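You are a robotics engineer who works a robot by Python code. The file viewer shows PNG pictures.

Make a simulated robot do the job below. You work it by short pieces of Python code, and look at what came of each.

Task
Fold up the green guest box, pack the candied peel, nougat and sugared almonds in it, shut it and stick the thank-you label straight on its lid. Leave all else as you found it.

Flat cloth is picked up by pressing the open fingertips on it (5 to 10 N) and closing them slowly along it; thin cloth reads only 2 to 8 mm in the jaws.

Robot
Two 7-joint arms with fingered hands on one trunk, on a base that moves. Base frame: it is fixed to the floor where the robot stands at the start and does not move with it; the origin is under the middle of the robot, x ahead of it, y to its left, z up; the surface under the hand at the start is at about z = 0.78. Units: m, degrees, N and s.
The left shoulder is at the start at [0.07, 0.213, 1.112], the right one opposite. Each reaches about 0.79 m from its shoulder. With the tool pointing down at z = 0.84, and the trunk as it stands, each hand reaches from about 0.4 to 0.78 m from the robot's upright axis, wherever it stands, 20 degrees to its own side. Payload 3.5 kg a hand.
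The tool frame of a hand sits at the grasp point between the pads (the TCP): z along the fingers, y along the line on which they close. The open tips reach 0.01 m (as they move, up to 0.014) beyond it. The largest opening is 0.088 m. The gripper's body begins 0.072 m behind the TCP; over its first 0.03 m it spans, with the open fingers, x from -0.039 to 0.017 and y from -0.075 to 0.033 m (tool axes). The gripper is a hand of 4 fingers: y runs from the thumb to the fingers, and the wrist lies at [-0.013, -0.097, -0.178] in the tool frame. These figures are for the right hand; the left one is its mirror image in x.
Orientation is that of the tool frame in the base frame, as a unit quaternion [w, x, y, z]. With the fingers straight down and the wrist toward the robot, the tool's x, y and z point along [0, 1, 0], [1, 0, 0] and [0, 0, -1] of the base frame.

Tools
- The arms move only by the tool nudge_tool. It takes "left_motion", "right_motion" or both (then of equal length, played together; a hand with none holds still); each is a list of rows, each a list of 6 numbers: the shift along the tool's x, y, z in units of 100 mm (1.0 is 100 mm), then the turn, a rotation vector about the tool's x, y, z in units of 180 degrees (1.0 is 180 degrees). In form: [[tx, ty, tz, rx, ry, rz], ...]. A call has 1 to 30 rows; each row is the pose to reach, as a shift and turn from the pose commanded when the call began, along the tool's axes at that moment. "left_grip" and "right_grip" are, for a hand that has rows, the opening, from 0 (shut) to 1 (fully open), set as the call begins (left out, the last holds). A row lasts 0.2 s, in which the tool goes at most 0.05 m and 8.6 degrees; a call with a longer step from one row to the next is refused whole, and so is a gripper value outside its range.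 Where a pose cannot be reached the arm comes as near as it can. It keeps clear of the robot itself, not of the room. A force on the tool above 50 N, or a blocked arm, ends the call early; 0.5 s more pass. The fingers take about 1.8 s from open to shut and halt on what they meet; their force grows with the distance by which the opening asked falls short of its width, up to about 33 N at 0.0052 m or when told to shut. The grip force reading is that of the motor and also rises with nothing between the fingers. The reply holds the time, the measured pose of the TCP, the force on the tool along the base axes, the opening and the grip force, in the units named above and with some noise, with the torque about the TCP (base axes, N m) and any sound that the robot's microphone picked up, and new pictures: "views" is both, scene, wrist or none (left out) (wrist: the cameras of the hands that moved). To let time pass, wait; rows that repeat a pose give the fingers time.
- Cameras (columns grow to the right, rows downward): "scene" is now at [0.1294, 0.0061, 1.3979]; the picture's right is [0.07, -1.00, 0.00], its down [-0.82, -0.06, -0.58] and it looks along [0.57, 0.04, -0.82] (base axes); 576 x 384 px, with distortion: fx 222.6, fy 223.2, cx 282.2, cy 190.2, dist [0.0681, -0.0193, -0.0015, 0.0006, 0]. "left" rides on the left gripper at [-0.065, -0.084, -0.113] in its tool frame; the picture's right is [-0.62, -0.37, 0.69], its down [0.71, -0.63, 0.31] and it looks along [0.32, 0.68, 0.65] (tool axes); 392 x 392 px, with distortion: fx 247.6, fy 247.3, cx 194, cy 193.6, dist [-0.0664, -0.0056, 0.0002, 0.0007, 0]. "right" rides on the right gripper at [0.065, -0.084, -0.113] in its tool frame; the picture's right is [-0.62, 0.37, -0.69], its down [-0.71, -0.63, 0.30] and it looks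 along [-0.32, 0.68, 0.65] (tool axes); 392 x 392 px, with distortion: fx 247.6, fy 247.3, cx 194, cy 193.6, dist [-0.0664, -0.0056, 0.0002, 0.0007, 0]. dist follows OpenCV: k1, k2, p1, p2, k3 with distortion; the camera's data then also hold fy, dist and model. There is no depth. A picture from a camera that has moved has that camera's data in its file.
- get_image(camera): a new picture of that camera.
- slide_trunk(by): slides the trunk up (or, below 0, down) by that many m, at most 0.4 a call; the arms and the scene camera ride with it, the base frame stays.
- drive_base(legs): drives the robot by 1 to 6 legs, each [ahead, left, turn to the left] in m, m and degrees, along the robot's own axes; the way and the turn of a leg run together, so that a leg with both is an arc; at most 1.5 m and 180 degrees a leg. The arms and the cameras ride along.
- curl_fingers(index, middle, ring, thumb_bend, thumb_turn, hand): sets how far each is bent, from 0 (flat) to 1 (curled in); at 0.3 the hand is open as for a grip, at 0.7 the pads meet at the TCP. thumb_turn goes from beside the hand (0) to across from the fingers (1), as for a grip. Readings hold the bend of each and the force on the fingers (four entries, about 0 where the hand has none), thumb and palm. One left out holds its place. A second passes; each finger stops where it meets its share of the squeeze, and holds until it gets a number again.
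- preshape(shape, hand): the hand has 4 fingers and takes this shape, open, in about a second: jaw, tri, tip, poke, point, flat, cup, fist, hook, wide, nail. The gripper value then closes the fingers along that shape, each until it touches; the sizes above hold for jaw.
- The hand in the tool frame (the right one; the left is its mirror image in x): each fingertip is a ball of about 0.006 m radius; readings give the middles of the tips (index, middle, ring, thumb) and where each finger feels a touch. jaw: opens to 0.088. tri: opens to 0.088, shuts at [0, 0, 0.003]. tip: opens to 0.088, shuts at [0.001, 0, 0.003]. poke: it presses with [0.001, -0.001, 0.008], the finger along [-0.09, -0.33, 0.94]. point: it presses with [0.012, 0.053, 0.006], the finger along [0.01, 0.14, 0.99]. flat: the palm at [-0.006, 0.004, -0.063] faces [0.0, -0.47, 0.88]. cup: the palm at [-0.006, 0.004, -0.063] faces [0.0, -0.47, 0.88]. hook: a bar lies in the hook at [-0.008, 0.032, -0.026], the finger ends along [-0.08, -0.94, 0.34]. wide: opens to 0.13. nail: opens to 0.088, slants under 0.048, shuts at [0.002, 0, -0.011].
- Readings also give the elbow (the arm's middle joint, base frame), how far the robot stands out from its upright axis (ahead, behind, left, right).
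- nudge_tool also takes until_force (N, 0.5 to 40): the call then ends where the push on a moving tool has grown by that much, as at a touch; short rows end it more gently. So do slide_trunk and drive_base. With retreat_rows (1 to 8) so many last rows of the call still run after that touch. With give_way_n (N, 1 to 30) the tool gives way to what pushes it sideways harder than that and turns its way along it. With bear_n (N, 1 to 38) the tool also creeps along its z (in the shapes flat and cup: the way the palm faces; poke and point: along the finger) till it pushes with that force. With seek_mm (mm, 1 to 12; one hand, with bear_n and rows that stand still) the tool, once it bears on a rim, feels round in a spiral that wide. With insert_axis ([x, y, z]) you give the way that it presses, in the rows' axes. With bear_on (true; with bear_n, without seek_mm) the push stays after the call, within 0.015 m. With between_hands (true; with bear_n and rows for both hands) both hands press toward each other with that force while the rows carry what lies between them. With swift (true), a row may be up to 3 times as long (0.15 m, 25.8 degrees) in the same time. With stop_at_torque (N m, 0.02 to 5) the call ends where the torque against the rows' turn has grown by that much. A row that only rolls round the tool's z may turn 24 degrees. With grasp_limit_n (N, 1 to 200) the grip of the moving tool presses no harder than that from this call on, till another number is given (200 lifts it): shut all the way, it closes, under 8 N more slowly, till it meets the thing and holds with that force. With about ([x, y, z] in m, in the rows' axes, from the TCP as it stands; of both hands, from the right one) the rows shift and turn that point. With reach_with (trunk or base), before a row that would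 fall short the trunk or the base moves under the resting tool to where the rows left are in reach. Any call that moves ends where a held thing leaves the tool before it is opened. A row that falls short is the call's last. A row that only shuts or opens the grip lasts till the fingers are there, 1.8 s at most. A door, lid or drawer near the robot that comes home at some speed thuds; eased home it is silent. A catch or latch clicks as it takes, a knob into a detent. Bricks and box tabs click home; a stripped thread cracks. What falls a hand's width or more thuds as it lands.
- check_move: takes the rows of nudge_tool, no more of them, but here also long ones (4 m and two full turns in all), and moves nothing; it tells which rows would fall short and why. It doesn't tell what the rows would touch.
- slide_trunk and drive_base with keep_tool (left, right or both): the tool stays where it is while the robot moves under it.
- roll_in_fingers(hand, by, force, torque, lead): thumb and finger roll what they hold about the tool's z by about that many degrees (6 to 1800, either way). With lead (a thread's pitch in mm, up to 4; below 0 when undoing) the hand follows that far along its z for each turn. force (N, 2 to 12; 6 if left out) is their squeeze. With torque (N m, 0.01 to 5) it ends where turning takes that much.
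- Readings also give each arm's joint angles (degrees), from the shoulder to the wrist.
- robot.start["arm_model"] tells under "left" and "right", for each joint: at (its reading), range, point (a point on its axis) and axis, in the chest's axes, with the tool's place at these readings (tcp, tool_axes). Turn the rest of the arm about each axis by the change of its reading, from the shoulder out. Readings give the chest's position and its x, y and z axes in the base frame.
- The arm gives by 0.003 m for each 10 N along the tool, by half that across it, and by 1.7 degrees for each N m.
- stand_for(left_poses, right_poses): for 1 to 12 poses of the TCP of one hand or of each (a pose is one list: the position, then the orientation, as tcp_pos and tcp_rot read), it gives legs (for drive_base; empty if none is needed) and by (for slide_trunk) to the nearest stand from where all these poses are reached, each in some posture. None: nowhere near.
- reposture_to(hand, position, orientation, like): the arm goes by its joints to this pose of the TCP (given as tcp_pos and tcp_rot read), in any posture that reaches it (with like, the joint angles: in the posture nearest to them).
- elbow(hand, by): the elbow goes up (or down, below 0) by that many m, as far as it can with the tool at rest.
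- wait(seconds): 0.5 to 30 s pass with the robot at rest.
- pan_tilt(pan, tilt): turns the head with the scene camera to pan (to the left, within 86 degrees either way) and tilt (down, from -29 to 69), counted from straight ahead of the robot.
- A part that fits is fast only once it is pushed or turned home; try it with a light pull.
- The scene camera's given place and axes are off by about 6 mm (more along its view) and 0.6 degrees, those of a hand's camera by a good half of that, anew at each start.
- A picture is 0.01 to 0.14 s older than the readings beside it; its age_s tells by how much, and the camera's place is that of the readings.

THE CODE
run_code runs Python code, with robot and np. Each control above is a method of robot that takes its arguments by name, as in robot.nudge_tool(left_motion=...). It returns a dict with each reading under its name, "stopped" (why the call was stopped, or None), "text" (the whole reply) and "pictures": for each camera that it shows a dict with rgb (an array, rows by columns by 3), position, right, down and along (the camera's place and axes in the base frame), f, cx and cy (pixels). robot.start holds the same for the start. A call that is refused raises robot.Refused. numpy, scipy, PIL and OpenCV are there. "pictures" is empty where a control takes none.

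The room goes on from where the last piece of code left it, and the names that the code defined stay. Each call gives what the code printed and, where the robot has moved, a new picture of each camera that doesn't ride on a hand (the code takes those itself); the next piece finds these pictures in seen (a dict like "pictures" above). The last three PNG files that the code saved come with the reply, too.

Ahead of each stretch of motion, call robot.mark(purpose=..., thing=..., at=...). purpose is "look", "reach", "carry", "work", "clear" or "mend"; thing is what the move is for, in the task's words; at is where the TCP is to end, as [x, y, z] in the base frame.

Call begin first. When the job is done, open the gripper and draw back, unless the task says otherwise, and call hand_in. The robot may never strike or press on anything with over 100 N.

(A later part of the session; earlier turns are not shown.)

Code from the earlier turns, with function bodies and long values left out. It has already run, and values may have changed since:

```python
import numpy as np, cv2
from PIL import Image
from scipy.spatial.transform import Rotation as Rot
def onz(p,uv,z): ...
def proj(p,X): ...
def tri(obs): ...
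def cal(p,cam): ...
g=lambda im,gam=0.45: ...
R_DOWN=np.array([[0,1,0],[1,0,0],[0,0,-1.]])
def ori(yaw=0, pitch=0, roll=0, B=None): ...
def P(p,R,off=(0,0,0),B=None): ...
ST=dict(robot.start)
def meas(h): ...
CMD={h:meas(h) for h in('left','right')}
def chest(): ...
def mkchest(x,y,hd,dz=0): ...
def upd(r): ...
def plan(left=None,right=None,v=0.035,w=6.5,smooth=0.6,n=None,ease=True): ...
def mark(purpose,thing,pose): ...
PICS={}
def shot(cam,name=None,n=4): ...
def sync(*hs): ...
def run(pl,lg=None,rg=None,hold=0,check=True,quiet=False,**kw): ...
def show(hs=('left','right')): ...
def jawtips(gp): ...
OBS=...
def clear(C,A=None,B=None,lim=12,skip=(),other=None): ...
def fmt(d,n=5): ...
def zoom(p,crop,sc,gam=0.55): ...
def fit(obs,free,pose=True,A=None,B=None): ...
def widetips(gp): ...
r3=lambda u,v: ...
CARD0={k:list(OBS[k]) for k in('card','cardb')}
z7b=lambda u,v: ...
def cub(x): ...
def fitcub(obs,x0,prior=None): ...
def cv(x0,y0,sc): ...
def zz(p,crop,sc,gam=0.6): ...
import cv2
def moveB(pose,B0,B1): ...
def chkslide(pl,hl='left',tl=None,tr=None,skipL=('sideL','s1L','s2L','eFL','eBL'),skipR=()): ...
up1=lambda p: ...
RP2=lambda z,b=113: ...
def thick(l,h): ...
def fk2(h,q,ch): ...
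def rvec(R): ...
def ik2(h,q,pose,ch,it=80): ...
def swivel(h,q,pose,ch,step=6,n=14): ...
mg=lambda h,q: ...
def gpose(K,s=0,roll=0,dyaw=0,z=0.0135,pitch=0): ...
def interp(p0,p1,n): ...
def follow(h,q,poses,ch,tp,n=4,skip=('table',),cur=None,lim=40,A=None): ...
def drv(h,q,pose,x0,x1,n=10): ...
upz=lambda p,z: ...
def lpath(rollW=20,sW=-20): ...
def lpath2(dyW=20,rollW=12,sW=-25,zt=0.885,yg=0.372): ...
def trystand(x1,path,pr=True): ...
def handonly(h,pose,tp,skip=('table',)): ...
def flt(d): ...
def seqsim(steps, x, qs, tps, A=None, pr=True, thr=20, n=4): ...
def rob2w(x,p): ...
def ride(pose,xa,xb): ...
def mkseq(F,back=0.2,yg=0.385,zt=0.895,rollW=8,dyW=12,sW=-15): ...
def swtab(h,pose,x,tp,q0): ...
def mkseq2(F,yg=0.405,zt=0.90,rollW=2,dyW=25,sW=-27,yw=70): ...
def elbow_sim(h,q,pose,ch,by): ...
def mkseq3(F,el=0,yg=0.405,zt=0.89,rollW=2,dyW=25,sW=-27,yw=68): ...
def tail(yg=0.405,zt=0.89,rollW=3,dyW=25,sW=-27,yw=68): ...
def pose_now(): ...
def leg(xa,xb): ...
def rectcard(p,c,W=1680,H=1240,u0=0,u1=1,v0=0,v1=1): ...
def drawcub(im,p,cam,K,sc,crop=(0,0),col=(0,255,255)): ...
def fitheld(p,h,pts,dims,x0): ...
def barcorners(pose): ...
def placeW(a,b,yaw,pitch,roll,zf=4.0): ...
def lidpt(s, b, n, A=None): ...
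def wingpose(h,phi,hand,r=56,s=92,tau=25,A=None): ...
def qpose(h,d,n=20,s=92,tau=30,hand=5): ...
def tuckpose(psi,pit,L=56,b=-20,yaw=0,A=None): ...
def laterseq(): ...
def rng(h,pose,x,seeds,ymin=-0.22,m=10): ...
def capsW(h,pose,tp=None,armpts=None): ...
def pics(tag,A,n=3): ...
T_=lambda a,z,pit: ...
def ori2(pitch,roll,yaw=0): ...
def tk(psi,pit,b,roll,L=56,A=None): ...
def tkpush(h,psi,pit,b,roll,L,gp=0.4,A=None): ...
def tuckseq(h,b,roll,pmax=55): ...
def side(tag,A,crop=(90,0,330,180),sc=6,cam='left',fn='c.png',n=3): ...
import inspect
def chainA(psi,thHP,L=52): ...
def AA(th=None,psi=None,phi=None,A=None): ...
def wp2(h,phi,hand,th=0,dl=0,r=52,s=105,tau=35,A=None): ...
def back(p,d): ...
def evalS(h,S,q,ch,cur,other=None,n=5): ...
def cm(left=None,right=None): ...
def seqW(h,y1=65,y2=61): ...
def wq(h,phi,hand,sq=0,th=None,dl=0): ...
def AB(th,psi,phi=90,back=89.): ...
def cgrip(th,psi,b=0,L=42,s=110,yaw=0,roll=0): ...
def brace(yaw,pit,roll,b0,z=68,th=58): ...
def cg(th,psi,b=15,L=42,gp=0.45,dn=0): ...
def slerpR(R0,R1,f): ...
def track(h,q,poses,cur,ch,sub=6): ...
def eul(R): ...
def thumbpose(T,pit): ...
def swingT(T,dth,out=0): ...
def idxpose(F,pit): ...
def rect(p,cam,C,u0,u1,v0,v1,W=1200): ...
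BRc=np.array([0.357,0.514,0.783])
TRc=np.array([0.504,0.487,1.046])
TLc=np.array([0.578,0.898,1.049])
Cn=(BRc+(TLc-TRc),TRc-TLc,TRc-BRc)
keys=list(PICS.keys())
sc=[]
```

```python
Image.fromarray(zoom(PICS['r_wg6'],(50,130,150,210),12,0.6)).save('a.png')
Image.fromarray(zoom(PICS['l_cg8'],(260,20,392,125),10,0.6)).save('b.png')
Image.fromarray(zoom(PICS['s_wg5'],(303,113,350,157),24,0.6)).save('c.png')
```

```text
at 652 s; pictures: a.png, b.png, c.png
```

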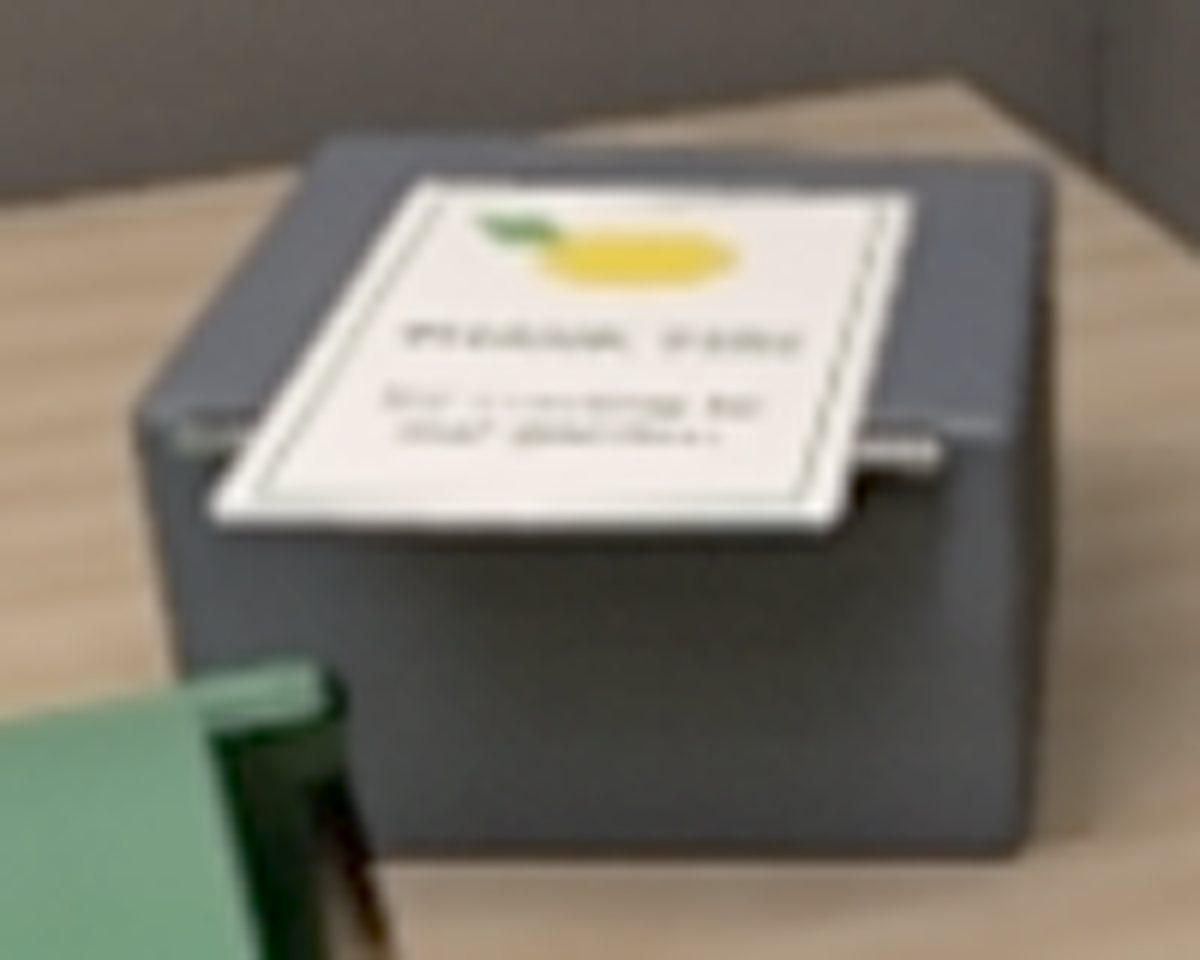

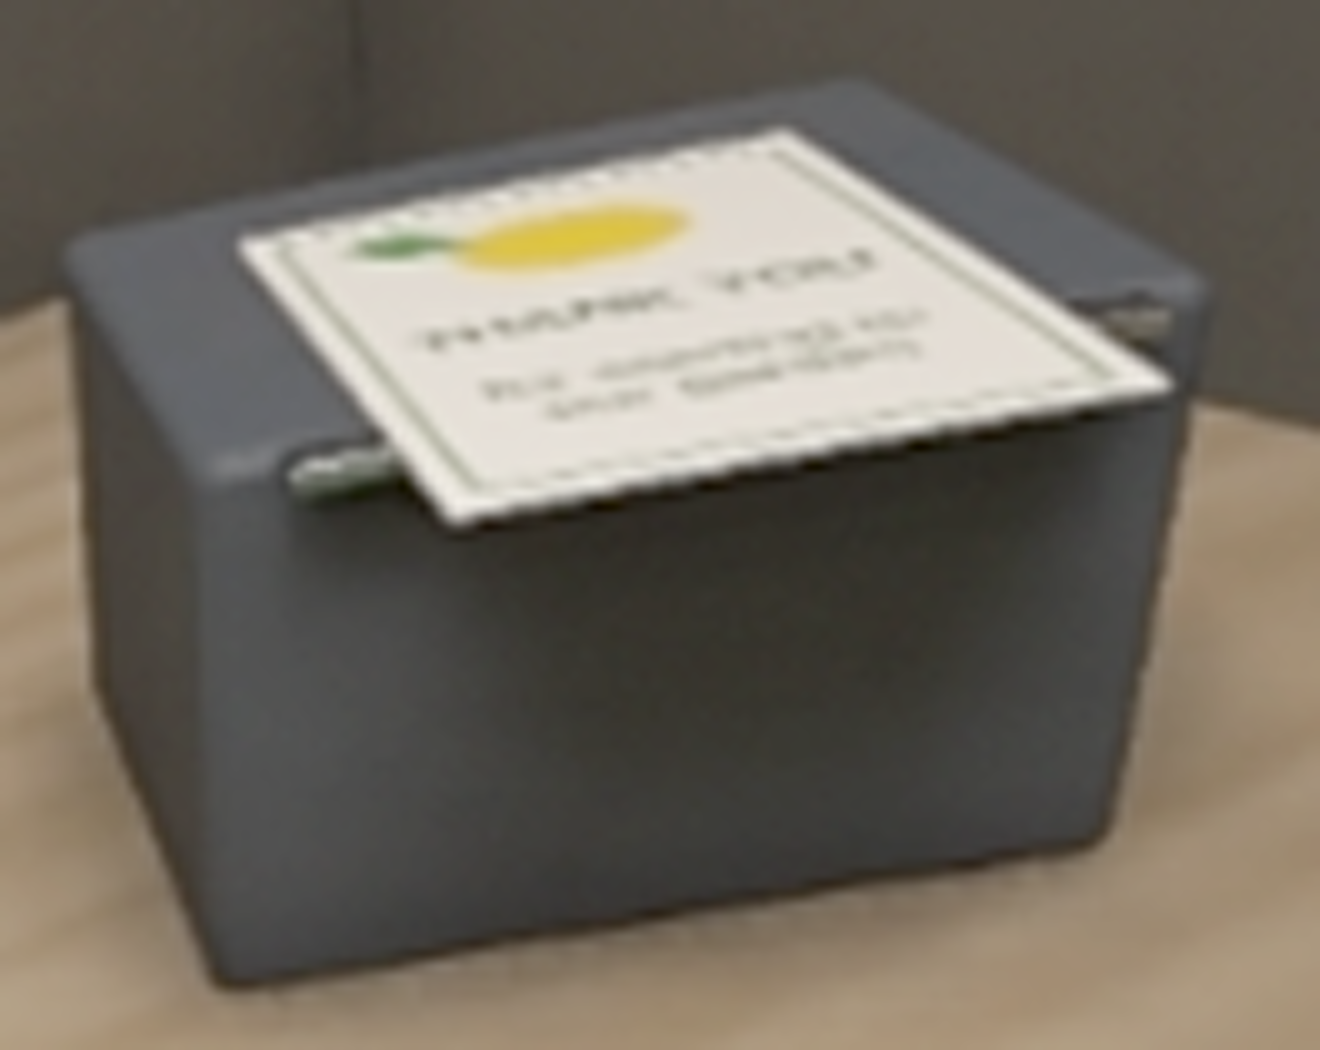

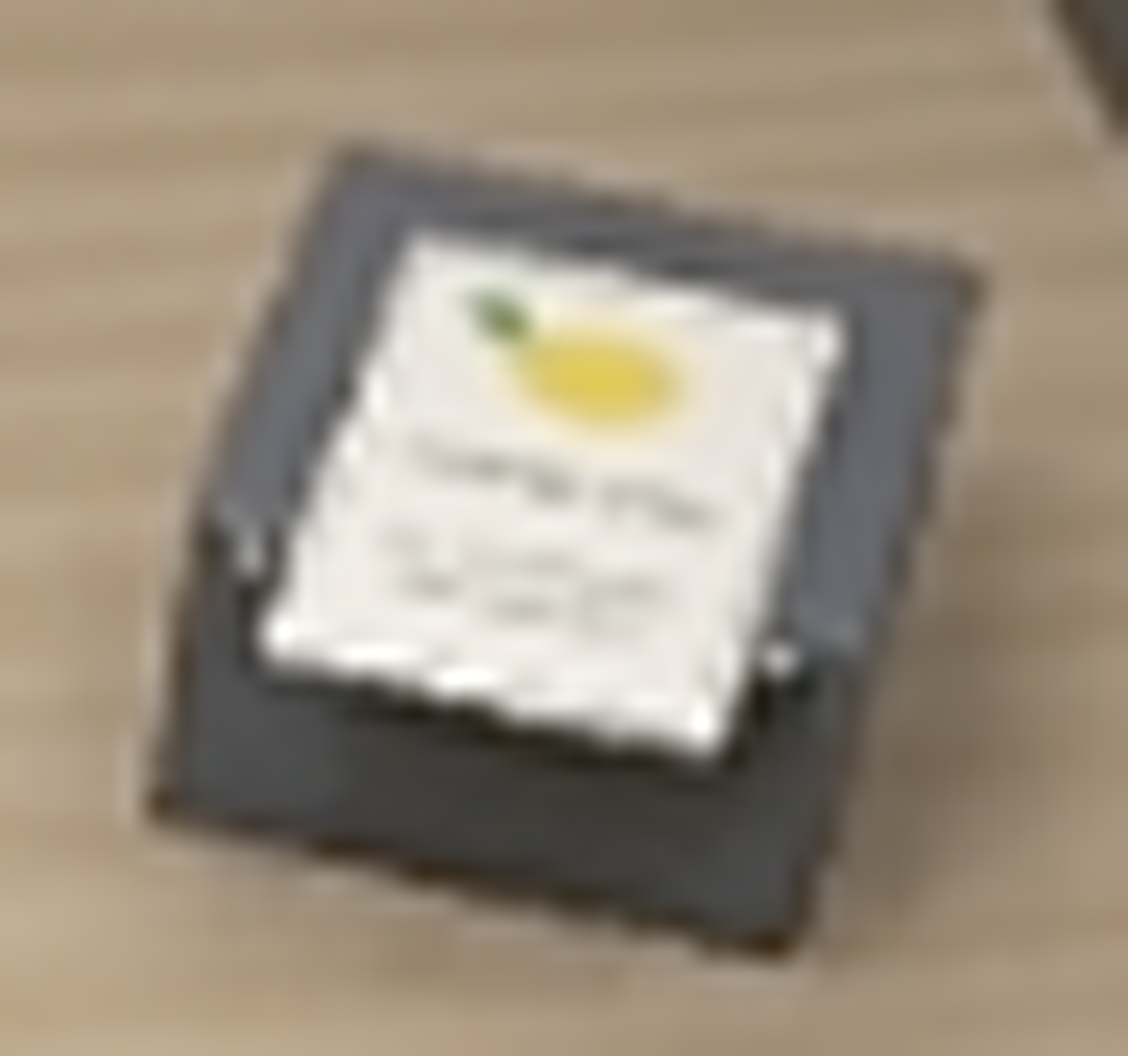

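```python
ca=cv(50,130,12); cb=cv(260,20,10); cc=cv(303,113,24)
V=[cal(PICS['r_wg6'],'right'),cal(PICS['l_cg8'],'left'),cal(PICS['s_wg5'],'scene')]
pts={'BL':[(205,521),(457,531),(250,658)],'BR':[(833,532),(1182,386),(718,768)],'TR':[(917,196),(787,126),(853,316)],'TL':[(420,178),(232,240),(410,228)],
'dFLt':[(130,410),(195,478),(200,505)],'dFRt':[(1030,440),(1215,285),(868,650)],'dFRb':[(1028,860),(1108,848),(798,968)],'dBLt':[(330,135),(62,245),(330,140)],'dBRt':[(1052,163),(855,75),(990,262)],'barL':[(178,440),(292,480),(240,550)],'barR':[(940,452),(1176,318),(795,660)]}
LB={}
for k,(a_,b_,c_) in pts.items():
    X,res=tri([(V[0],ca(*a_)),(V[1],cb(*b_)),(V[2],cc(*c_))]); LB[k]=X; print(k,X.round(4),np.abs(res).max(1))
ax=(LB['TL']+LB['TR']-LB['BL']-LB['BR'])/2; print('len',np.linalg.norm(ax),'head',np.degrees(np.arctan2(ax[1],ax[0])),'w',np.linalg.norm(LB['BL']-LB['BR']),np.linalg.norm(LB['TL']-LB['TR']))
u=ax/np.linalg.norm(ax); nb=(LB['BL']+LB['BR'])/2
print('overhang to bar',((LB['barL']+LB['barR'])/2-nb)@u,'to face',((LB['dFLt']+LB['dFRt'])/2-nb)@u)
pr=PICS['r_cl0']; pl_=PICS['l_cl0']; ps=PICS['s_cl0']; za=cv(245,160,14)
ANG=AB(91,90,90,90)
obs=[(pr,'right','base',(-77,-118,0),r3(528,1022)),(pr,'right','front',(-155,-117.5),r3(710,992)),(pr,'right','front',(-155,117.5),r3(8,368)),(pr,'right','back',(156,117.5,0),r3(366,207)),(pl_,'left','back',(156,117.5,0),r3(511,982)),
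(pr,'right','front',(-155,11),r3(394,728)),(ps,'scene','base',(-77,118,0),za(160,858)),(ps,'scene','front',(-155,117.5),za(140,703)),(ps,'scene','front',(-155,-117.5),za(1175,610)),(ps,'scene','back',(156,117.5,0),za(128,176))]
A2,B2=fit(obs,['front','back']); print(B2.o,np.degrees(np.arctan2(B2.R[1,0],B2.R[0,0])))
```

```text
BL [ 0.6832 -0.0242  0.8538] [1.3 0.7 0.6]
BR [ 0.6451 -0.092   0.8544] [1.  1.  0.5]
TR [ 0.7492 -0.1493  0.8552] [0.9 0.4 0.4]
TL [ 0.7871 -0.0808  0.8551] [1.3 0.4 0.6]
dFLt [ 0.7272 -0.0253  0.8507] [1.  0.4 0.3]
dFRt [ 0.6677 -0.1281  0.8515] [2.1 0.1 0.9]
dFRb [ 0.6684 -0.129   0.779 ] [1.  0.6 0.3]
dBLt [ 0.8184 -0.0746  0.8526] [1.4 0.3 0.6]
dBRt [ 0.7625 -0.1794  0.8526] [0.9 0.7 0.3]
barL [ 0.7135 -0.0287  0.8516] [0.8 0.4 0.3]
barR [ 0.6637 -0.1136  0.8538] [1.8 1.1 0.8]
len 0.11864291296782448 head -28.6832372020688 w 0.07778831246541335 0.07833724415437404
overhang to bar 0.02771046314727469 to face 0.03816439531814883
fit {'front': 88.7, 'back': 91.0} dpose [ 6.4 -0.8  1.9] res [1.  1.1 1.  0.5 0.2 2.1 1.1 0.4 0.3 0.2]
[0.46477345 0.11948116 0.78      ] -4.424019166982337
at 652 s; pictures: none, as the robot has not moved
```

```python
BX=B2; ANG=AB(91,90,90,91); ANG['front']=88.7
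LU=np.array([np.cos(np.radians(-28.7)),np.sin(np.radians(-28.7)),0]); LV=np.array([-LU[1],LU[0],0]); LO=np.array([nb[0],nb[1],0.8543])
lw=lambda u,v,z=0: LO+(LU*u+LV*v+np.array([0,0,z]))/1000
OBS['label']=np.array([lw(0,39),lw(0,-39),lw(118.6,-39),lw(118.6,39)])
OBS['standtop']=np.array([lw(38,60,-1),lw(38,-60,-1),lw(146,-60,-1),lw(146,60,-1)])
OBS['standF']=np.array([lw(38,60,-1),lw(38,-60,-1),lw(38,-60,-73),lw(38,60,-73)])
OBS['standL']=np.array([lw(38,60,-1),lw(146,60,-1),lw(146,60,-73),lw(38,60,-73)])
OBS['bar']=np.array([lw(26,50,-2),lw(26,-50,-2),lw(38,-50,-2),lw(38,50,-2)])
def Rw_(head,pit,roll=0): return Rot.from_euler('z',head,degrees=True).as_matrix()@Rot.from_euler('y',-pit,degrees=True).as_matrix()@Rot.from_euler('x',roll,degrees=True).as_matrix()@R_DOWN
def lgrasp(head,pit,v0,u0=14,roll=0):
    R=Rw_(head,pit,roll); return (lw(u0,v0)-R@np.array([0,0,.003]),R)
for dz in(-0.045,):
  ch2=mkchest(*chest()[0][:2],-2.3,dz)
  for head,pit,v0 in[(-28.7,42,0),(-28.7,45,-10),(-15,45,-15),(-10,50,-20),(0,50,-22),(0,56,-22),(5,56,-22),(5,62,-22),(10,62,-22),(10,65,-22)]:
    p=lgrasp(head,pit,v0); fam=swivel('right',[60,20,60,50,0,20,-30],p,ch2,10,16)
    if not fam: print(head,pit,'unreach'); continue
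    fam=[f for f in fam if f[1][3:6,1].min()>-0.21]; q,pts=max(fam,key=lambda x:mg('right',x[0]))
    d=flt(clear(capsW('right',p,widetips(.2),pts),ANG,None,22,('label',))); d2=flt(clear(capsW('right',(p[0]-0.03*np.array([np.cos(np.radians(head)),np.sin(np.radians(head)),0]),p[1]),widetips(.2),pts),ANG,None,22,('label',)))
    print(head,pit,v0,q.round().astype(int),round(np.linalg.norm(pts[5]-pts[1]),3),pts[3].round(2),'|',fmt(d,4),'| pre:',fmt(d2,2))
```

```text
-28.7 42 0 [ 78  19  82  40   2  47 -76] 0.573 [ 0.22 -0.05  1.01] | bar/idx3:8 bar/mid3:8 standtop/mid3:9 standF/mid3:10 | pre: lid/cam:7 back/cam:8
-28.7 45 -10 [ 78  22  79  44  -3  48 -75] 0.568 [ 0.22 -0.06  1.  ] | lid/fore1:4 s1R/fore1:5 wingR/fore1:6 lid/wrist:6 | pre: lid/cam:-2 back/cam:-2
-15 45 -15 [ 86  28  59  51  -5  36 -62] 0.556 [ 0.21 -0.09  1.03] | lid/cam:-3 back/cam:-2 lid/brk:8 bar/idx3:8 | pre: lid/cam:-4 back/cam:8
-10 50 -20 [ 88  27  44  50 -16  34 -55] 0.556 [ 0.21 -0.09  1.04] | lid/cam:-18 back/cam:-14 wingR/cam:-13 s2R/cam:-10 | pre: lid/cam:-17 wingR/cam:-10
0 50 -22 [ 68  34  94  47 -17   9 -97] 0.561 [ 0.18 -0.12  0.97] | sideR/cam:-8 s1R/cam:-7 eBR/cam:-5 s2R/cam:-0 | pre: sideR/cam:-6 s1R/cam:-5
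0 56 -22 [  63   31  101   42  -24    4 -103] 0.565 [ 0.18 -0.11  0.95] | sideR/cam:-9 eBR/cam:-7 s1R/cam:-3 s2R/cam:-0 | pre: sideR/cam:-7 eBR/cam:-5
5 56 -22 [  63   31  103   38  -22   -5 -102] 0.571 [ 0.18 -0.1   0.95] | sideR/cam:5 eBR/cam:7 s1R/cam:9 bar/mid3:11 | pre: sideR/cam:10 eBR/cam:12
5 62 -22 [ 84  10 -20  34 -17  52   9] 0.578 [ 0.23 -0.04  1.01] | sideR/cam:5 eBR/cam:7 bar/mid3:12 bar/idx3:13 | pre: sideR/cam:10 eBR/cam:11
10 62 -22 [ 78   5 -42  28   2  55  43] 0.585 [ 0.23 -0.02  0.99] | bar/mid3:12 standtop/ring3:13 bar/ring3:13 bar/idx3:13 | pre: bar/ring3:19 bar/mid3:22
10 65 -22 [ 75   7 -39  21   3  54  43] 0.59 [ 0.22 -0.03  0.97] | bar/mid3:12 standtop/ring3:13 bar/ring3:14 table/fore1:14 | pre: table/fore1:14 table/wrist:17
at 652 s; pictures: none, as the robot has not moved
```

```python
HEAD,PIT=10,62
G=lgrasp(HEAD,PIT,-20); hv=np.array([np.cos(np.radians(HEAD)),np.sin(np.radians(HEAD)),0])
Gpre=(G[0]-0.04*hv,G[1])
# label frame as it lies on the dispenser
LR0=np.c_[LU,LV,[0,0,1]]
def placepose(tilt,lagfix=None):
    # hand pose when label (aligned in the pinch plane) stands with far edge on the lid, tilted by tilt
    d=np.radians(38.7); ut=np.array([-np.sin(d),0,np.cos(d)]); nt=np.array([0,1.,0]); vt=np.cross(nt,ut); Lt=np.c_[ut,vt,nt]
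    Rl=BX.R@Rot.from_euler('y',tilt,degrees=True).as_matrix(); far=BX.w(np.array([59,-19,80])/1000)
    pin=far+Rl@np.array([-104.6,-20,0])/1000; R=Rl@Lt.T
    return (pin-R@np.array([0,0,.003]),R)
for t in(20,30,35): p=placepose(t); print(t,(BX.b(p[0])*1000).round(),Rot.from_matrix(p[1]@R_DOWN.T).as_euler('ZYX',degrees=True).round(),(p[0]+p[1]@np.array([-.013,-.097,-.178])).round(3))
for dz in(-0.03,-0.07):
    ch2=mkchest(*chest()[0][:2],-2.3,dz); print('dz',dz)
    q=np.array(ST['right_joint angles'])
    for k in range(1,7): q,e,pts=ik2('right',q,CMD['right'],mkchest(*chest()[0][:2],-2.3,0.078+(dz-0.078)*k/6))
    print('after slide',q.round(),pts[3].round(2))
    W=[P([0,-130,150],ori(5,28,0)),(Gpre[0]+[-0.01,-0.01,0.055],Rw_(HEAD,52)),Gpre,G,upz(G,.07),upz(placepose(30),.04),placepose(30),upz(placepose(30),-.035)]
    for (q_,e,pts),p in zip(track('right',q,W,CMD['right'],ch2,8),W): print('  ',q_.round().astype(int),round(e,4),pts[3].round(2),round(pts[3:6,1].min(),2),fmt(flt(clear(capsW('right',p,widetips(0.1),pts),ANG,None,18,('label','bar'))),3))
    fam=swivel('right',q_,placepose(30),ch2,10,20); fam.sort(key=lambda x:x[0][2])
    for qq,pp in fam[::4]: print('     fam',qq.round().astype(int),pp[3].round(2))
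```

```text
20 [-41. -41. 117.] [ -4. -70.  39.] [ 0.255 -0.027  0.85 ]
30 [-34. -41. 133.] [ -4. -60.  39.] [ 0.257 -0.027  0.895]
35 [-29. -41. 141.] [ -4. -55.  39.] [ 0.261 -0.028  0.917]
dz -0.03
after slide [140.   3.  36. 123.  44.  24.  22.] [0.15 0.03 1.29]
   [141  33  13 120   4  39 -34] 0.0 [ 0.12 -0.13  1.26] -0.13 
   [101  34  16  60 -43  22 -49] 0.0 [ 0.19 -0.14  1.1 ] -0.18 
   [ 76  27  22  31 -52  28 -44] 0.0 [ 0.2  -0.1   0.99] -0.17 
   [ 71  12 -32  10  -7  46  30] 0.0002 [ 0.21 -0.05  0.97] -0.13 standtop/ring3:8 standF/ring3:9 standF/mid3:11
   [ 70  19  45   2 -43   1 -42] 0.0046 [ 0.21 -0.05  0.97] -0.15 
   [ 52  18  38   2 -84   8 -18] 0.1484 [ 0.16 -0.04  0.89] -0.13 table/fore:-51 table/fore1:-48
   [ 48  16  38   2 -84  11 -24] 0.1335 [ 0.14 -0.03  0.87] -0.11 table/fore:-43 table/fore1:-31
   [ 44  15  41   2 -84  11 -28] 0.1183 [ 0.13 -0.02  0.86] -0.1 table/fore:-17 table/fore1:-6 lid/th2:-0
dz -0.07
after slide [146.   5.  38. 124.  44.  18.  19.] [0.13 0.02 1.27]
   [147  36  17 120  13  34 -31] 0.0 [ 0.09 -0.14  1.23] -0.14 
   [107  38  20  65 -38  19 -53] 0.0002 [ 0.18 -0.15  1.09] -0.18 
   [ 86  32  25  45 -52  25 -53] 0.0 [ 0.2  -0.12  1.  ] -0.17 
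   [ 73  20  13   9 -40  24 -21] 0.0002 [ 0.2  -0.07  0.94] -0.15 standtop/ring3:8 standF/ring3:9 standF/mid3:11
   [ 74  20  43   2 -43  -1 -39] 0.0151 [ 0.21 -0.06  0.94] -0.16 
   [ 58  19  41   2 -84   0 -13] 0.1595 [ 0.17 -0.06  0.87] -0.15 table/fore:-50 table/fore1:-46
   [ 52  17  43   2 -84   3 -20] 0.1483 [ 0.16 -0.05  0.85] -0.13 table/fore:-48 table/fore1:-26
   [ 48  15  46   2 -84   4 -25] 0.1354 [ 0.15 -0.04  0.83] -0.12 table/fore:-24 lid/th2:-0 lid/th3:0
at 652 s; pictures: none, as the robot has not moved
```

```python
c0=chest()[0]; print(c0)
for dx,dy,dz in[(0.07,0,0.0),(0.07,0,-0.05),(0.10,0,0.078),(0.10,0,0.02),(0.07,-0.02,-0.03)]:
    ch2=mkchest(c0[0]+dx,c0[1]+dy,-2.3,dz); print('stand',dx,dy,dz)
    q=np.array(ST['right_joint angles']); cur=CMD['right']
    for k in range(1,7): q,e,pts=ik2('right',q,cur,mkchest(c0[0],c0[1],-2.3,0.078+(dz-0.078)*k/6))
    cur=(cur[0]+[dx,dy,0],cur[1])
    W=[P([20,-140,150],ori(5,30,0)),(Gpre[0]+[-0.01,-0.01,0.055],Rw_(HEAD,52)),Gpre,G,upz(G,.07),upz(placepose(30),.04),placepose(30),upz(placepose(30),-.035)]
    for (q_,e,pts),p in zip(track('right',q,W,cur,ch2,8),W): print('  ',q_.round().astype(int),round(e,4),pts[3].round(2),round(pts[3:6,1].min(),2),fmt(flt(clear(capsW('right',p,widetips(0.1),pts),ANG,None,18,('label','bar'))),2))
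    fam=swivel('right',q_,placepose(30),ch2,10,20); fam.sort(key=lambda x:x[0][2])
    for qq,pp in fam[::6]: print('     fam',qq.round().astype(int),pp[3].round(2))
```

```text
[-0.1118  0.2493  1.1883]
stand 0.07 0 0.0
   [141  39   3 130 -14  50 -51] 0.0 [ 0.18 -0.16  1.27] -0.16 
   [104  42  12  79 -54  28 -65] 0.0 [ 0.23 -0.17  1.14] -0.19 
   [ 79  35  20  54 -68  34 -65] 0.0 [ 0.25 -0.14  1.04] -0.18 
   [ 75  30  24  40 -59  31 -54] 0.0002 [ 0.26 -0.11  1.02] -0.17 standtop/ring3:8 standF/ring3:9
   [ 91  35  21  59 -58  30 -61] 0.0002 [ 0.26 -0.14  1.09] -0.17 
   [  89   56   29  126  -81   13 -109] 0.0 [ 0.18 -0.21  1.08] -0.21 
   [  77   54   36  119  -81   10 -109] 0.0001 [ 0.18 -0.2   1.05] -0.2 
   [  68   53   42  112  -81    7 -108] 0.0 [ 0.18 -0.2   1.02] -0.2 lid/th2:-0 lid/th3:0
     fam [  79   52   32  119  -84   11 -108] [ 0.19 -0.2   1.05]
     fam [  40   65   87  121  -55    3 -114] [ 0.1  -0.23  1.  ]
     fam [  -3   53  146  123  -24   -2 -122] [ 0.02 -0.19  0.92]
stand 0.07 0 -0.05
   [151  46  11 132   7  44 -43] 0.0002 [ 0.13 -0.18  1.23] -0.18 
   [113  49  19  86 -44  23 -70] 0.0 [ 0.2  -0.19  1.11] -0.19 
   [ 89  42  25  68 -64  28 -73] 0.0 [ 0.24 -0.16  1.03] -0.18 
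   [ 85  36  29  55 -57  26 -65] 0.0001 [ 0.25 -0.14  1.02] -0.17 standtop/ring3:8 standF/ring3:9
   [ 99  41  27  69 -52  25 -67] 0.0001 [ 0.24 -0.16  1.07] -0.17 
   [ 103   58   23  133  -76   18 -107] 0.0 [ 0.17 -0.22  1.07] -0.22 
   [  90   57   30  128  -78   14 -109] 0.0001 [ 0.18 -0.21  1.04] -0.21 
   [  80   56   36  122  -79   11 -109] 0.0 [ 0.18 -0.21  1.01] -0.21 lid/th2:-0 lid/th3:0
     fam [  94   53   23  127  -84   15 -108] [ 0.19 -0.2   1.05]
     fam [  52   70   80  129  -54    9 -113] [ 0.11 -0.24  0.98]
     fam [   5   62  140  130  -29    7 -117] [ 0.04 -0.22  0.91]
stand 0.1 0 0.078
   [112   3 -29 126 -81  65 -62] 0.0 [ 0.33 -0.01  1.28] -0.09 
   [ 90  15 -30  69 -73  65 -38] 0.0 [ 0.32 -0.07  1.17] -0.19 
   [ 71  18 -20  43 -63  71 -33] 0.0 [ 0.3  -0.08  1.07] -0.18 
   [ 68  18 -12  31 -47  62 -21] 0.0 [ 0.29 -0.07  1.06] -0.16 standtop/ring3:8 standF/ring3:9
   [ 84  17 -18  52 -62  64 -34] 0.0002 [ 0.32 -0.07  1.14] -0.17 
   [ 96 -23 -22 125   4 115  48] 0.0754 [0.33 0.13 1.2 ] -0.02 
   [ 88 -23 -25 117   0 115  44] 0.0741 [0.33 0.12 1.16] -0.02 
   [ 81 -21 -25 109   0 115  41] 0.0699 [0.32 0.11 1.12] -0.02 lid/th2:-0 lid/th3:0
stand 0.1 0 0.02
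   [137  41  -3 134 -32  54 -67] 0.0001 [ 0.21 -0.17  1.27] -0.17 
   [102  44  10  83 -61  29 -72] 0.0 [ 0.26 -0.18  1.15] -0.19 
   [ 76  37  21  58 -74  34 -72] 0.0 [ 0.27 -0.15  1.05] -0.19 
   [ 74  32  24  46 -65  33 -62] 0.0001 [ 0.28 -0.12  1.03] -0.18 standtop/ring3:8 standF/ring3:9
   [ 90  38  20  65 -64  32 -68] 0.0002 [ 0.28 -0.15  1.11] -0.18 
   [  78   59   34  129  -81    8 -116] 0.0 [ 0.19 -0.22  1.08] -0.22 
   [  67   57   41  121  -82    4 -114] 0.0 [ 0.19 -0.21  1.04] -0.21 
   [  58   55   47  113  -82    2 -112] 0.0 [ 0.19 -0.2   1.02] -0.2 lid/th2:-0 lid/th3:0
     fam [  69   56   38  121  -84    5 -114] [ 0.2  -0.21  1.05]
     fam [  29   65   92  123  -57   -2 -119] [ 0.11 -0.23  1.  ]
     fam [ -11   54  147  125  -27   -6 -126] [ 0.03 -0.19  0.94]
stand 0.07 -0.02 -0.03
   [145  39  12 132   3  49 -39] 0.0 [ 0.16 -0.18  1.26] -0.18 
   [110  44  15  86 -49  28 -69] 0.0 [ 0.22 -0.19  1.13] -0.19 
   [ 86  37  22  66 -67  33 -72] 0.0 [ 0.25 -0.17  1.04] -0.19 
   [ 83  32  26  53 -59  31 -63] 0.0001 [ 0.26 -0.14  1.03] -0.17 standtop/ring3:8 standF/ring3:9
   [ 97  37  23  68 -55  30 -66] 0.0002 [ 0.25 -0.16  1.09] -0.17 
   [  93   54   29  131  -80   19 -112] 0.0 [ 0.19 -0.22  1.07] -0.22 wall/elbow:32
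   [  82   53   36  125  -80   15 -113] 0.0 [ 0.19 -0.22  1.03] -0.22 
   [  73   52   41  119  -81   11 -112] 0.0 [ 0.19 -0.21  1.  ] -0.21 lid/th2:-0 lid/th3:0
     fam [  84   51   31  125  -84   16 -112] [ 0.2  -0.21  1.04]
     fam [  44   64   86  127  -54    9 -117] [ 0.11 -0.24  0.97]
     fam [   0   52  146  128  -22    5 -124] [ 0.03 -0.21  0.89]
at 652 s; pictures: none, as the robot has not moved
```

```python
DST=np.array([0.08,0.015,-0.088])
Lwait=P([-10,170,170],ori(-50,15,0))
Gp2=(Gpre[0]-0.01*hv+[0,-0.005,0.02],Gpre[1])
preR=(Gp2[0]-DST,Gp2[1]); preL=(Lwait[0]-DST,Lwait[1])
RW=[P([-50,-90,170],ori(4,24,0)),preR]; LW=[P([70,115,175],ori(-12,8,-22)),preL]
pl=plan(LW,RW,v=0.03,w=6.5); print(len(pl['right']))
ch=chest(); tpr=np.array(ST['right_fingertips'])*1000
trR=track('right',np.array(ST['right_joint angles']),pl['right'],CMD['right'],ch); trL=track('left',np.array(ST['left_joint angles']),pl['left'],CMD['left'],ch)
for i,((q,e,pts),(ql,el,ptl)) in enumerate(zip(trR,trL)):
    CLi=capsW('left',pl['left'][i],jawtips(.2),ptl)
    print(i,q.round().astype(int),round(e,4),round(pts[3:6,1].min(),2),fmt(clear(capsW('right',pl['right'][i],widetips(.25),pts),ANG,None,25,(),CLi),2),'||',ql.round().astype(int),round(el,4),fmt(clear(CLi,ANG,None,25),2))
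cm(pl['left'],pl['right'])
for f in [(0.5,0),(1,0),(1,.5),(1,1)]:
    d=DST*np.array([f[0],f[0],f[1]])
    print(f,fmt(flt(clear(capsW('right',(preR[0]+d,preR[1]),widetips(.25),pts+d),ANG,None,45)),4),'||',fmt(flt(clear(capsW('left',(preL[0]+d,preL[1]),jawtips(.2),ptl+d),ANG,None,45)),3))
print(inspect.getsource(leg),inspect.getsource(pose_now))
```

```text
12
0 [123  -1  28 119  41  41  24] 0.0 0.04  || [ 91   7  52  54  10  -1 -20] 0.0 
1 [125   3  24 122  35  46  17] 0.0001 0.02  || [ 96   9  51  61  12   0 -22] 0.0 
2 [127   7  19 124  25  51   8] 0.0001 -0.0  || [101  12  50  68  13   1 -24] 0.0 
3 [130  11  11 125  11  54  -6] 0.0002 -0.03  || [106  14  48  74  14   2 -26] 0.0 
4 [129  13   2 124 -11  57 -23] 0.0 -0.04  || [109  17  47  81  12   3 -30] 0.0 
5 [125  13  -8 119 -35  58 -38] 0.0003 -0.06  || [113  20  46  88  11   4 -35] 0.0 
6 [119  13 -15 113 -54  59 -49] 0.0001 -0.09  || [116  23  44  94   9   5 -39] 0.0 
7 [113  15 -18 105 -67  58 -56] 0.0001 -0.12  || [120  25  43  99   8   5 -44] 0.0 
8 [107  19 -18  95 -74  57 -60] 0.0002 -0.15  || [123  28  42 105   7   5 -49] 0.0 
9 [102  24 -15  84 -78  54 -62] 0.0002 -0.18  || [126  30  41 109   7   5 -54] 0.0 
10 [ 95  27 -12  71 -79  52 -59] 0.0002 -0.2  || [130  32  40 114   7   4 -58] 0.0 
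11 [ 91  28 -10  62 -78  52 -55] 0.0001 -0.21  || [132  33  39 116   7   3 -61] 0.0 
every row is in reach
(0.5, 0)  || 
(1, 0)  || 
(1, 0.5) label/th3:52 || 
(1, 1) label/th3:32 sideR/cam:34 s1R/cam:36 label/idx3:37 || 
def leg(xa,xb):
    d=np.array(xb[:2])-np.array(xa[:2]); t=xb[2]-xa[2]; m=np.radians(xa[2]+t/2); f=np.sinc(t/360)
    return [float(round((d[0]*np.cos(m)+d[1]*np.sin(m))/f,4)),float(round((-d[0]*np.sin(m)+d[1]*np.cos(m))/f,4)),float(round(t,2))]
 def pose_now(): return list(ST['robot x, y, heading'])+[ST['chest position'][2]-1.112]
at 654 s; pictures: scene
```

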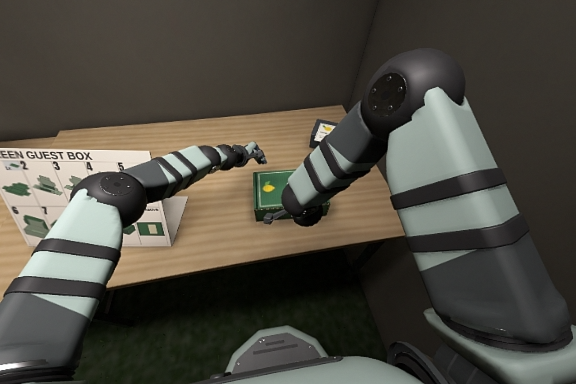

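```python
mark('reach','thank-you label',Gp2)
r=run(pl,lg=0.25,rg=0.22)
assert not r['stopped']
xa=pose_now(); xb=[xa[0]+DST[0],xa[1]+DST[1],xa[2]]
r=robot.drive_base(legs=[leg(xa,xb)]); upd(r); sync(); show(); print(pose_now(),meas('right')[0],Gp2[0])
ps=shot('scene','s_lb0',6); pr=shot('right','r_lb0',4); pl_=shot('left','l_lb0',4)
Image.fromarray(zoom(ps,(200,100,420,280),6,0.6)).save('a.png')
Image.fromarray(zoom(pr,(0,0,392,392),3,0.6)).save('b.png')
Image.fromarray(zoom(pl_,(0,0,392,392),3,0.6)).save('c.png')
```

```text
t 657.4 stopped: None
  !! ['stops so far: 1']
  left tcp [-89.7 146.9 258.3] err [-1.1 -1.9  0.3] F [-0.   0.2  0.4] mF None w 0.0071 ff [0.0, 0.1, 0.1, 0.1, 0.1, 0.0] q [132.  34.  40. 117.   7.   4. -60.] elb [0.17 0.6  1.34]
     tips [[-101.0, 154.5, 262.5], [-87.3, 156.7, 263.5], [-61.4, 149.6, 263.2], [-81.2, 137.1, 272.5]] touch None
  right tcp [  88.8 -225.4  180.5] err [ 1.  -0.5 -3.2] F [-0.1  0.9 -0.4] mF None w 0.0274 ff [0.1, 0.0, 0.0, 0.0, 0.0, 0.0] q [ 91.  28. -11.  62. -79.  52. -55.] elb [ 0.2  -0.12  1.16]
     tips [[99.1, -217.4, 197.0], [103.8, -231.0, 196.2], [103.8, -245.7, 197.5], [81.9, -227.0, 160.8]] touch None
t 659.3 stopped: None
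  !! ['stops so far: 1']
  left tcp [-10.6 167.3 256.9] err [0. 0. 0.] F [ 0.3 -0.3  0.5] mF None w 0.0071 ff [0.1, 0.0, 0.0, 0.0, 0.1, 0.0] q [132.  34.  40. 117.   7.   4. -60.] elb [0.25 0.62 1.34]
     tips [[-21.9, 174.8, 261.1], [-8.2, 177.0, 262.1], [17.7, 169.9, 261.9], [-2.2, 157.5, 271.1]] touch None
  right tcp [ 165.8 -204.   179.5] err [0. 0. 0.] F [0.6 0.4 0.4] mF None w 0.0274 ff [0.0, 0.0, 0.1, 0.0, 0.0, 0.0] q [ 91.  28. -11.  62. -79.  52. -55.] elb [ 0.28 -0.1   1.16]
     tips [[176.1, -196.0, 196.0], [180.8, -209.6, 195.2], [180.8, -224.3, 196.5], [158.9, -205.6, 159.8]] touch None
[-0.0406, 0.2652, -1.9, 0.07559999999999989] [ 0.6143 -0.0967  0.9595] [ 0.61493352 -0.09651705  0.87570841]
at 662 s; pictures: scene, a.png, b.png, c.png
```

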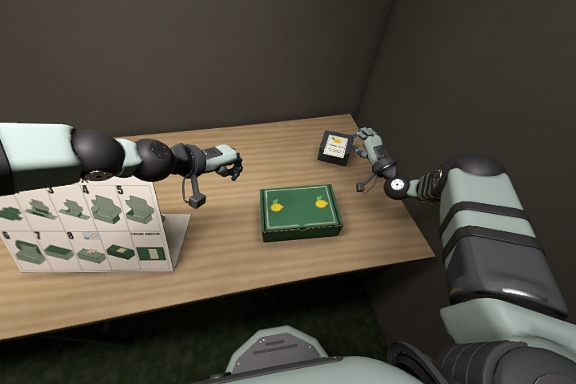

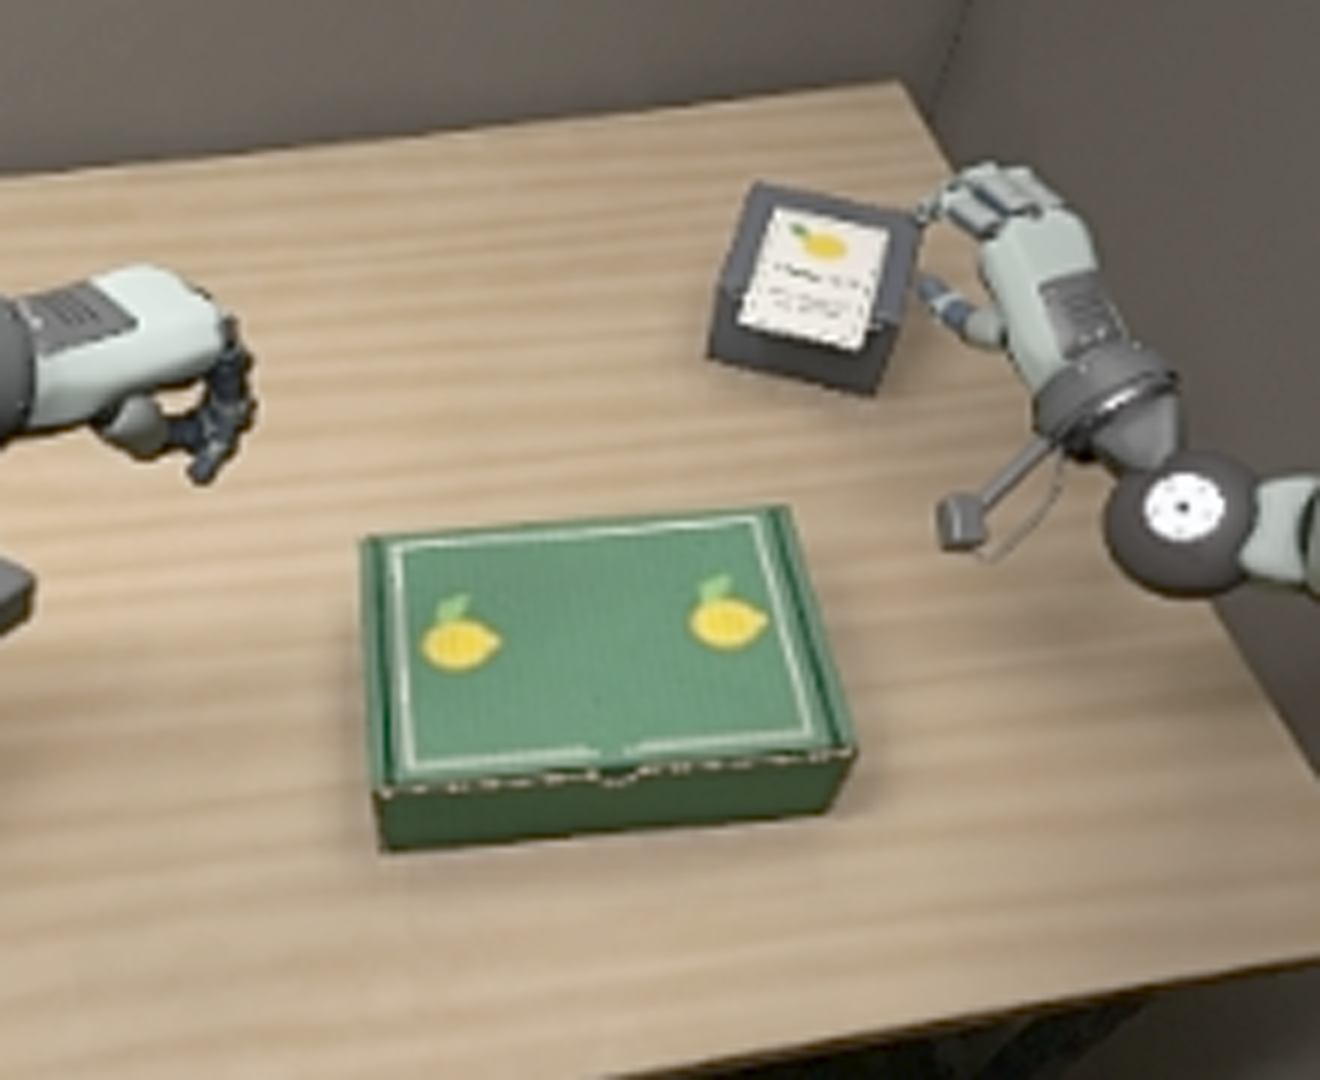

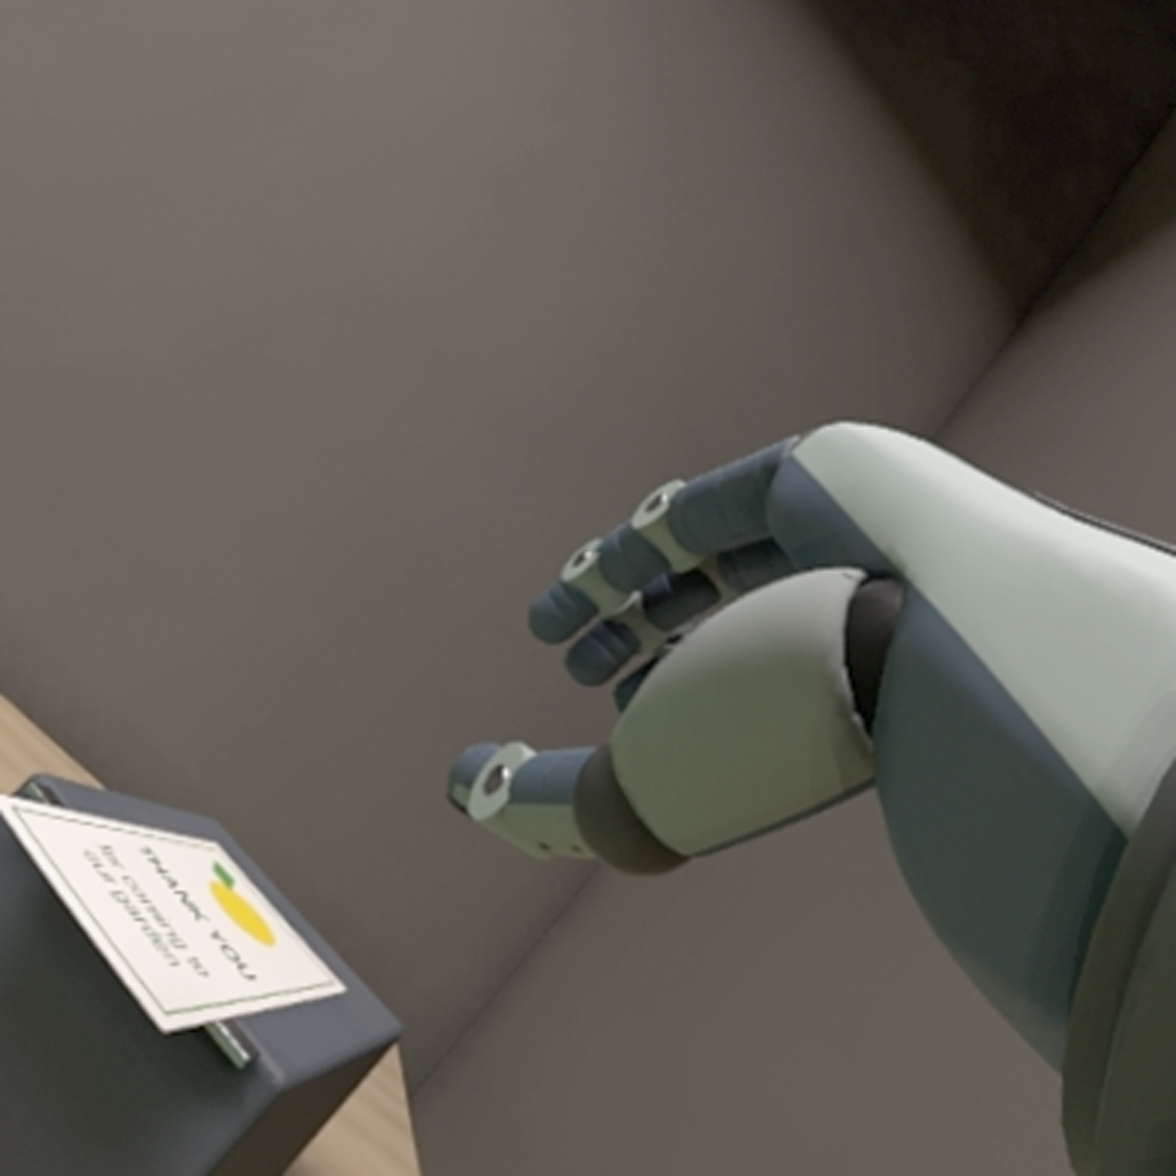

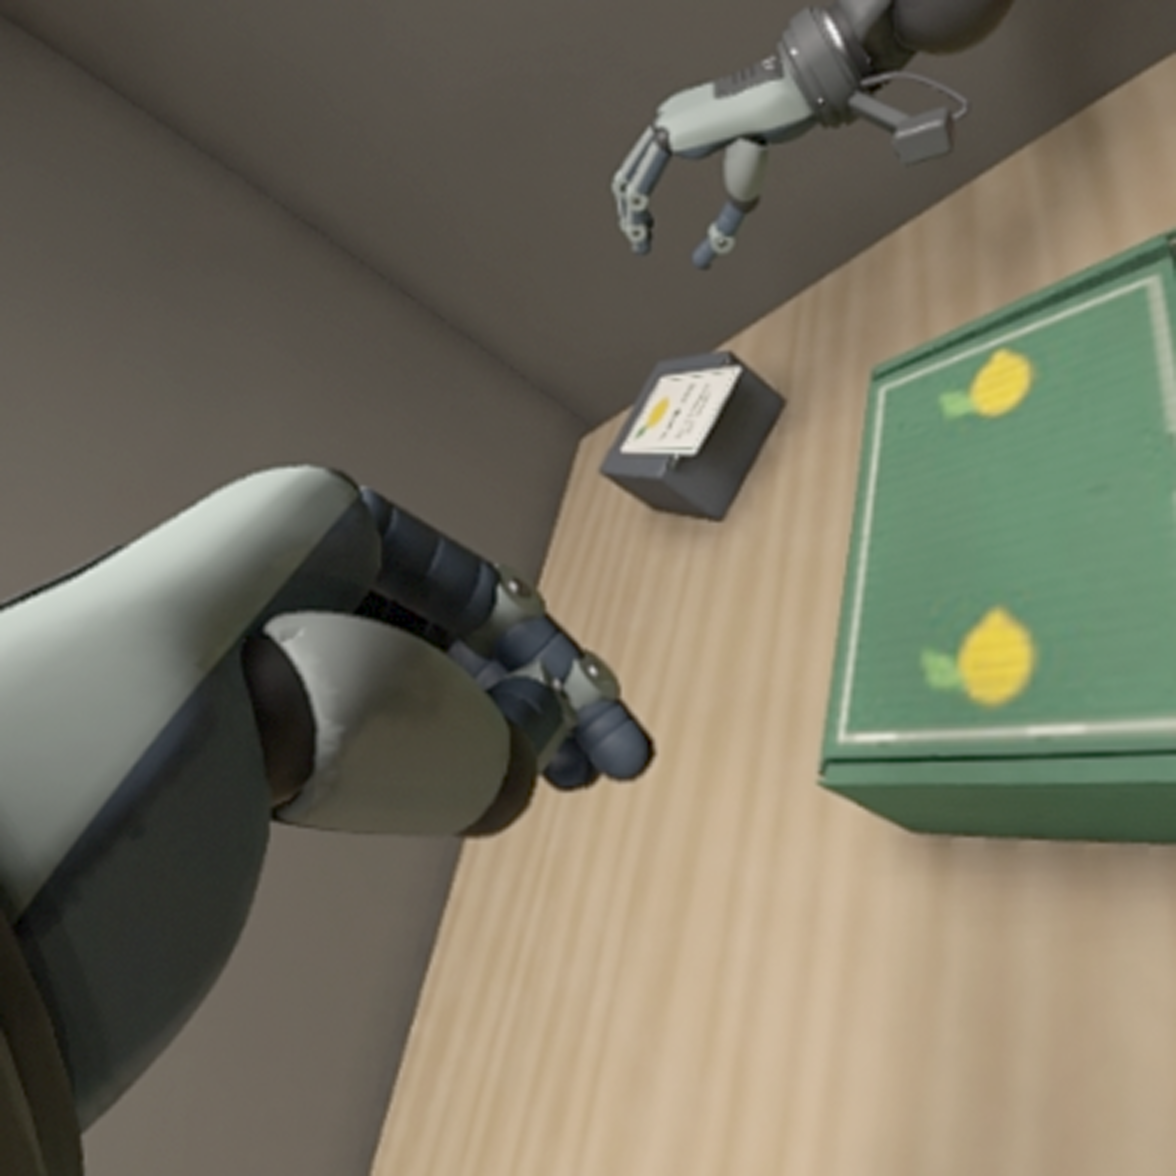

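```python
print(ST['left_bend'],(np.array(ST['left_fingertips'])*1000).round(1).tolist(),ST['left_gripper_force'])
cr=cal(pr,'right'); cl_=cal(pl_,'left'); cs=cal(ps,'scene'); za=cv(200,100,6)
for k,(a_,b_,c_) in {'BR':[(163,1033),(741,367),(858,351)],'TR':[(347,991),(661,377),(889,229)],'BL':[None,(695,456),(738,325)],'TL':[(199,838),(621,452),(775,207)]}.items():
    o=[(cl_,r3(*b_)),(cs,za(*c_))]+([(cr,r3(*a_))] if a_ else [])
    X,res=tri(o); d=(X-LO)*1000; print(k,X.round(4),np.abs(res).max(1),'uvz',np.round([d@LU,d@LV,d[2]],1))
print('right cam only',[np.round([(X-LO)@LU*1000,(X-LO)@LV*1000],1) for X in (np.ravel(onz(cr,r3(*uv),0.8545)) for uv in((163,1033),(347,991),(199,838)))])
obs=[(ps,'scene','base',(-77,119,0),za(381,853)),(ps,'scene','base',(-77,-119,0),za(829,813)),(ps,'scene','front',(-155,117.5),za(381,792)),(ps,'scene','front',(-155,-117.5),za(849,749)),(ps,'scene','back',(156,117.5,0),za(368,537)),(ps,'scene','back',(156,-117.5,0),za(786,505)),
(pl_,'left','back',(156,117.5,0),r3(820,776)),(pl_,'left','back',(156,-117.5,0),r3(873,373)),(pl_,'left','base',(77,120,0),r3(915,832))]
A2,B2=fit(obs,['front','back']); print(B2.o,np.degrees(np.arctan2(B2.R[1,0],B2.R[0,0])))
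fr=[np.ravel(onz(cs,za(*uv),0.859)) for uv in((395,549),(757,517),(812,735),(411,768))]; print('frame line',(B2.b(np.array(fr))*1000).round(1))
```

```text
[0.78, 0.76, 0.6, 0.82, 1.0] [[-3.8, -11.5, -7.5], [8.1, -4.3, -6.6], [23.3, 17.0, -0.5], [0.1, 16.2, -10.3]] 0.1
BR [ 0.6453 -0.0907  0.8558] [0.6 0.4 1.4] uvz [ -0.9 -37.6   1.5]
TR [ 0.7466 -0.1463  0.8565] [0.4 0.3 0.9] uvz [114.7 -37.7   2.2]
BL [ 0.6796 -0.0216  0.8566] [0.4 0.2] uvz [-3.9 39.5  2.3]
TL [ 0.7796 -0.0755  0.857 ] [0.5 0.4 2.9] uvz [109.7  40.2   2.7]
right cam only [array([  1.7, -37.8]), array([119. , -37.3]), array([108.5,  41.5])]
fit {'front': 88.4, 'back': 92.5} dpose [ 1.1 -0.7 -0.2] res [1.  1.2 0.3 0.3 0.1 0.6 0.5 0.4 0.1]
[0.46585976 0.11870528 0.78      ] -4.672131608504013
frame line [[  66.9  102.9   79. ]
 [  70.  -102.1   79. ]
 [ -68.3 -100.5   79. ]
 [ -68.   101.6   79. ]]
at 662 s; pictures: none, as the robot has not moved
```

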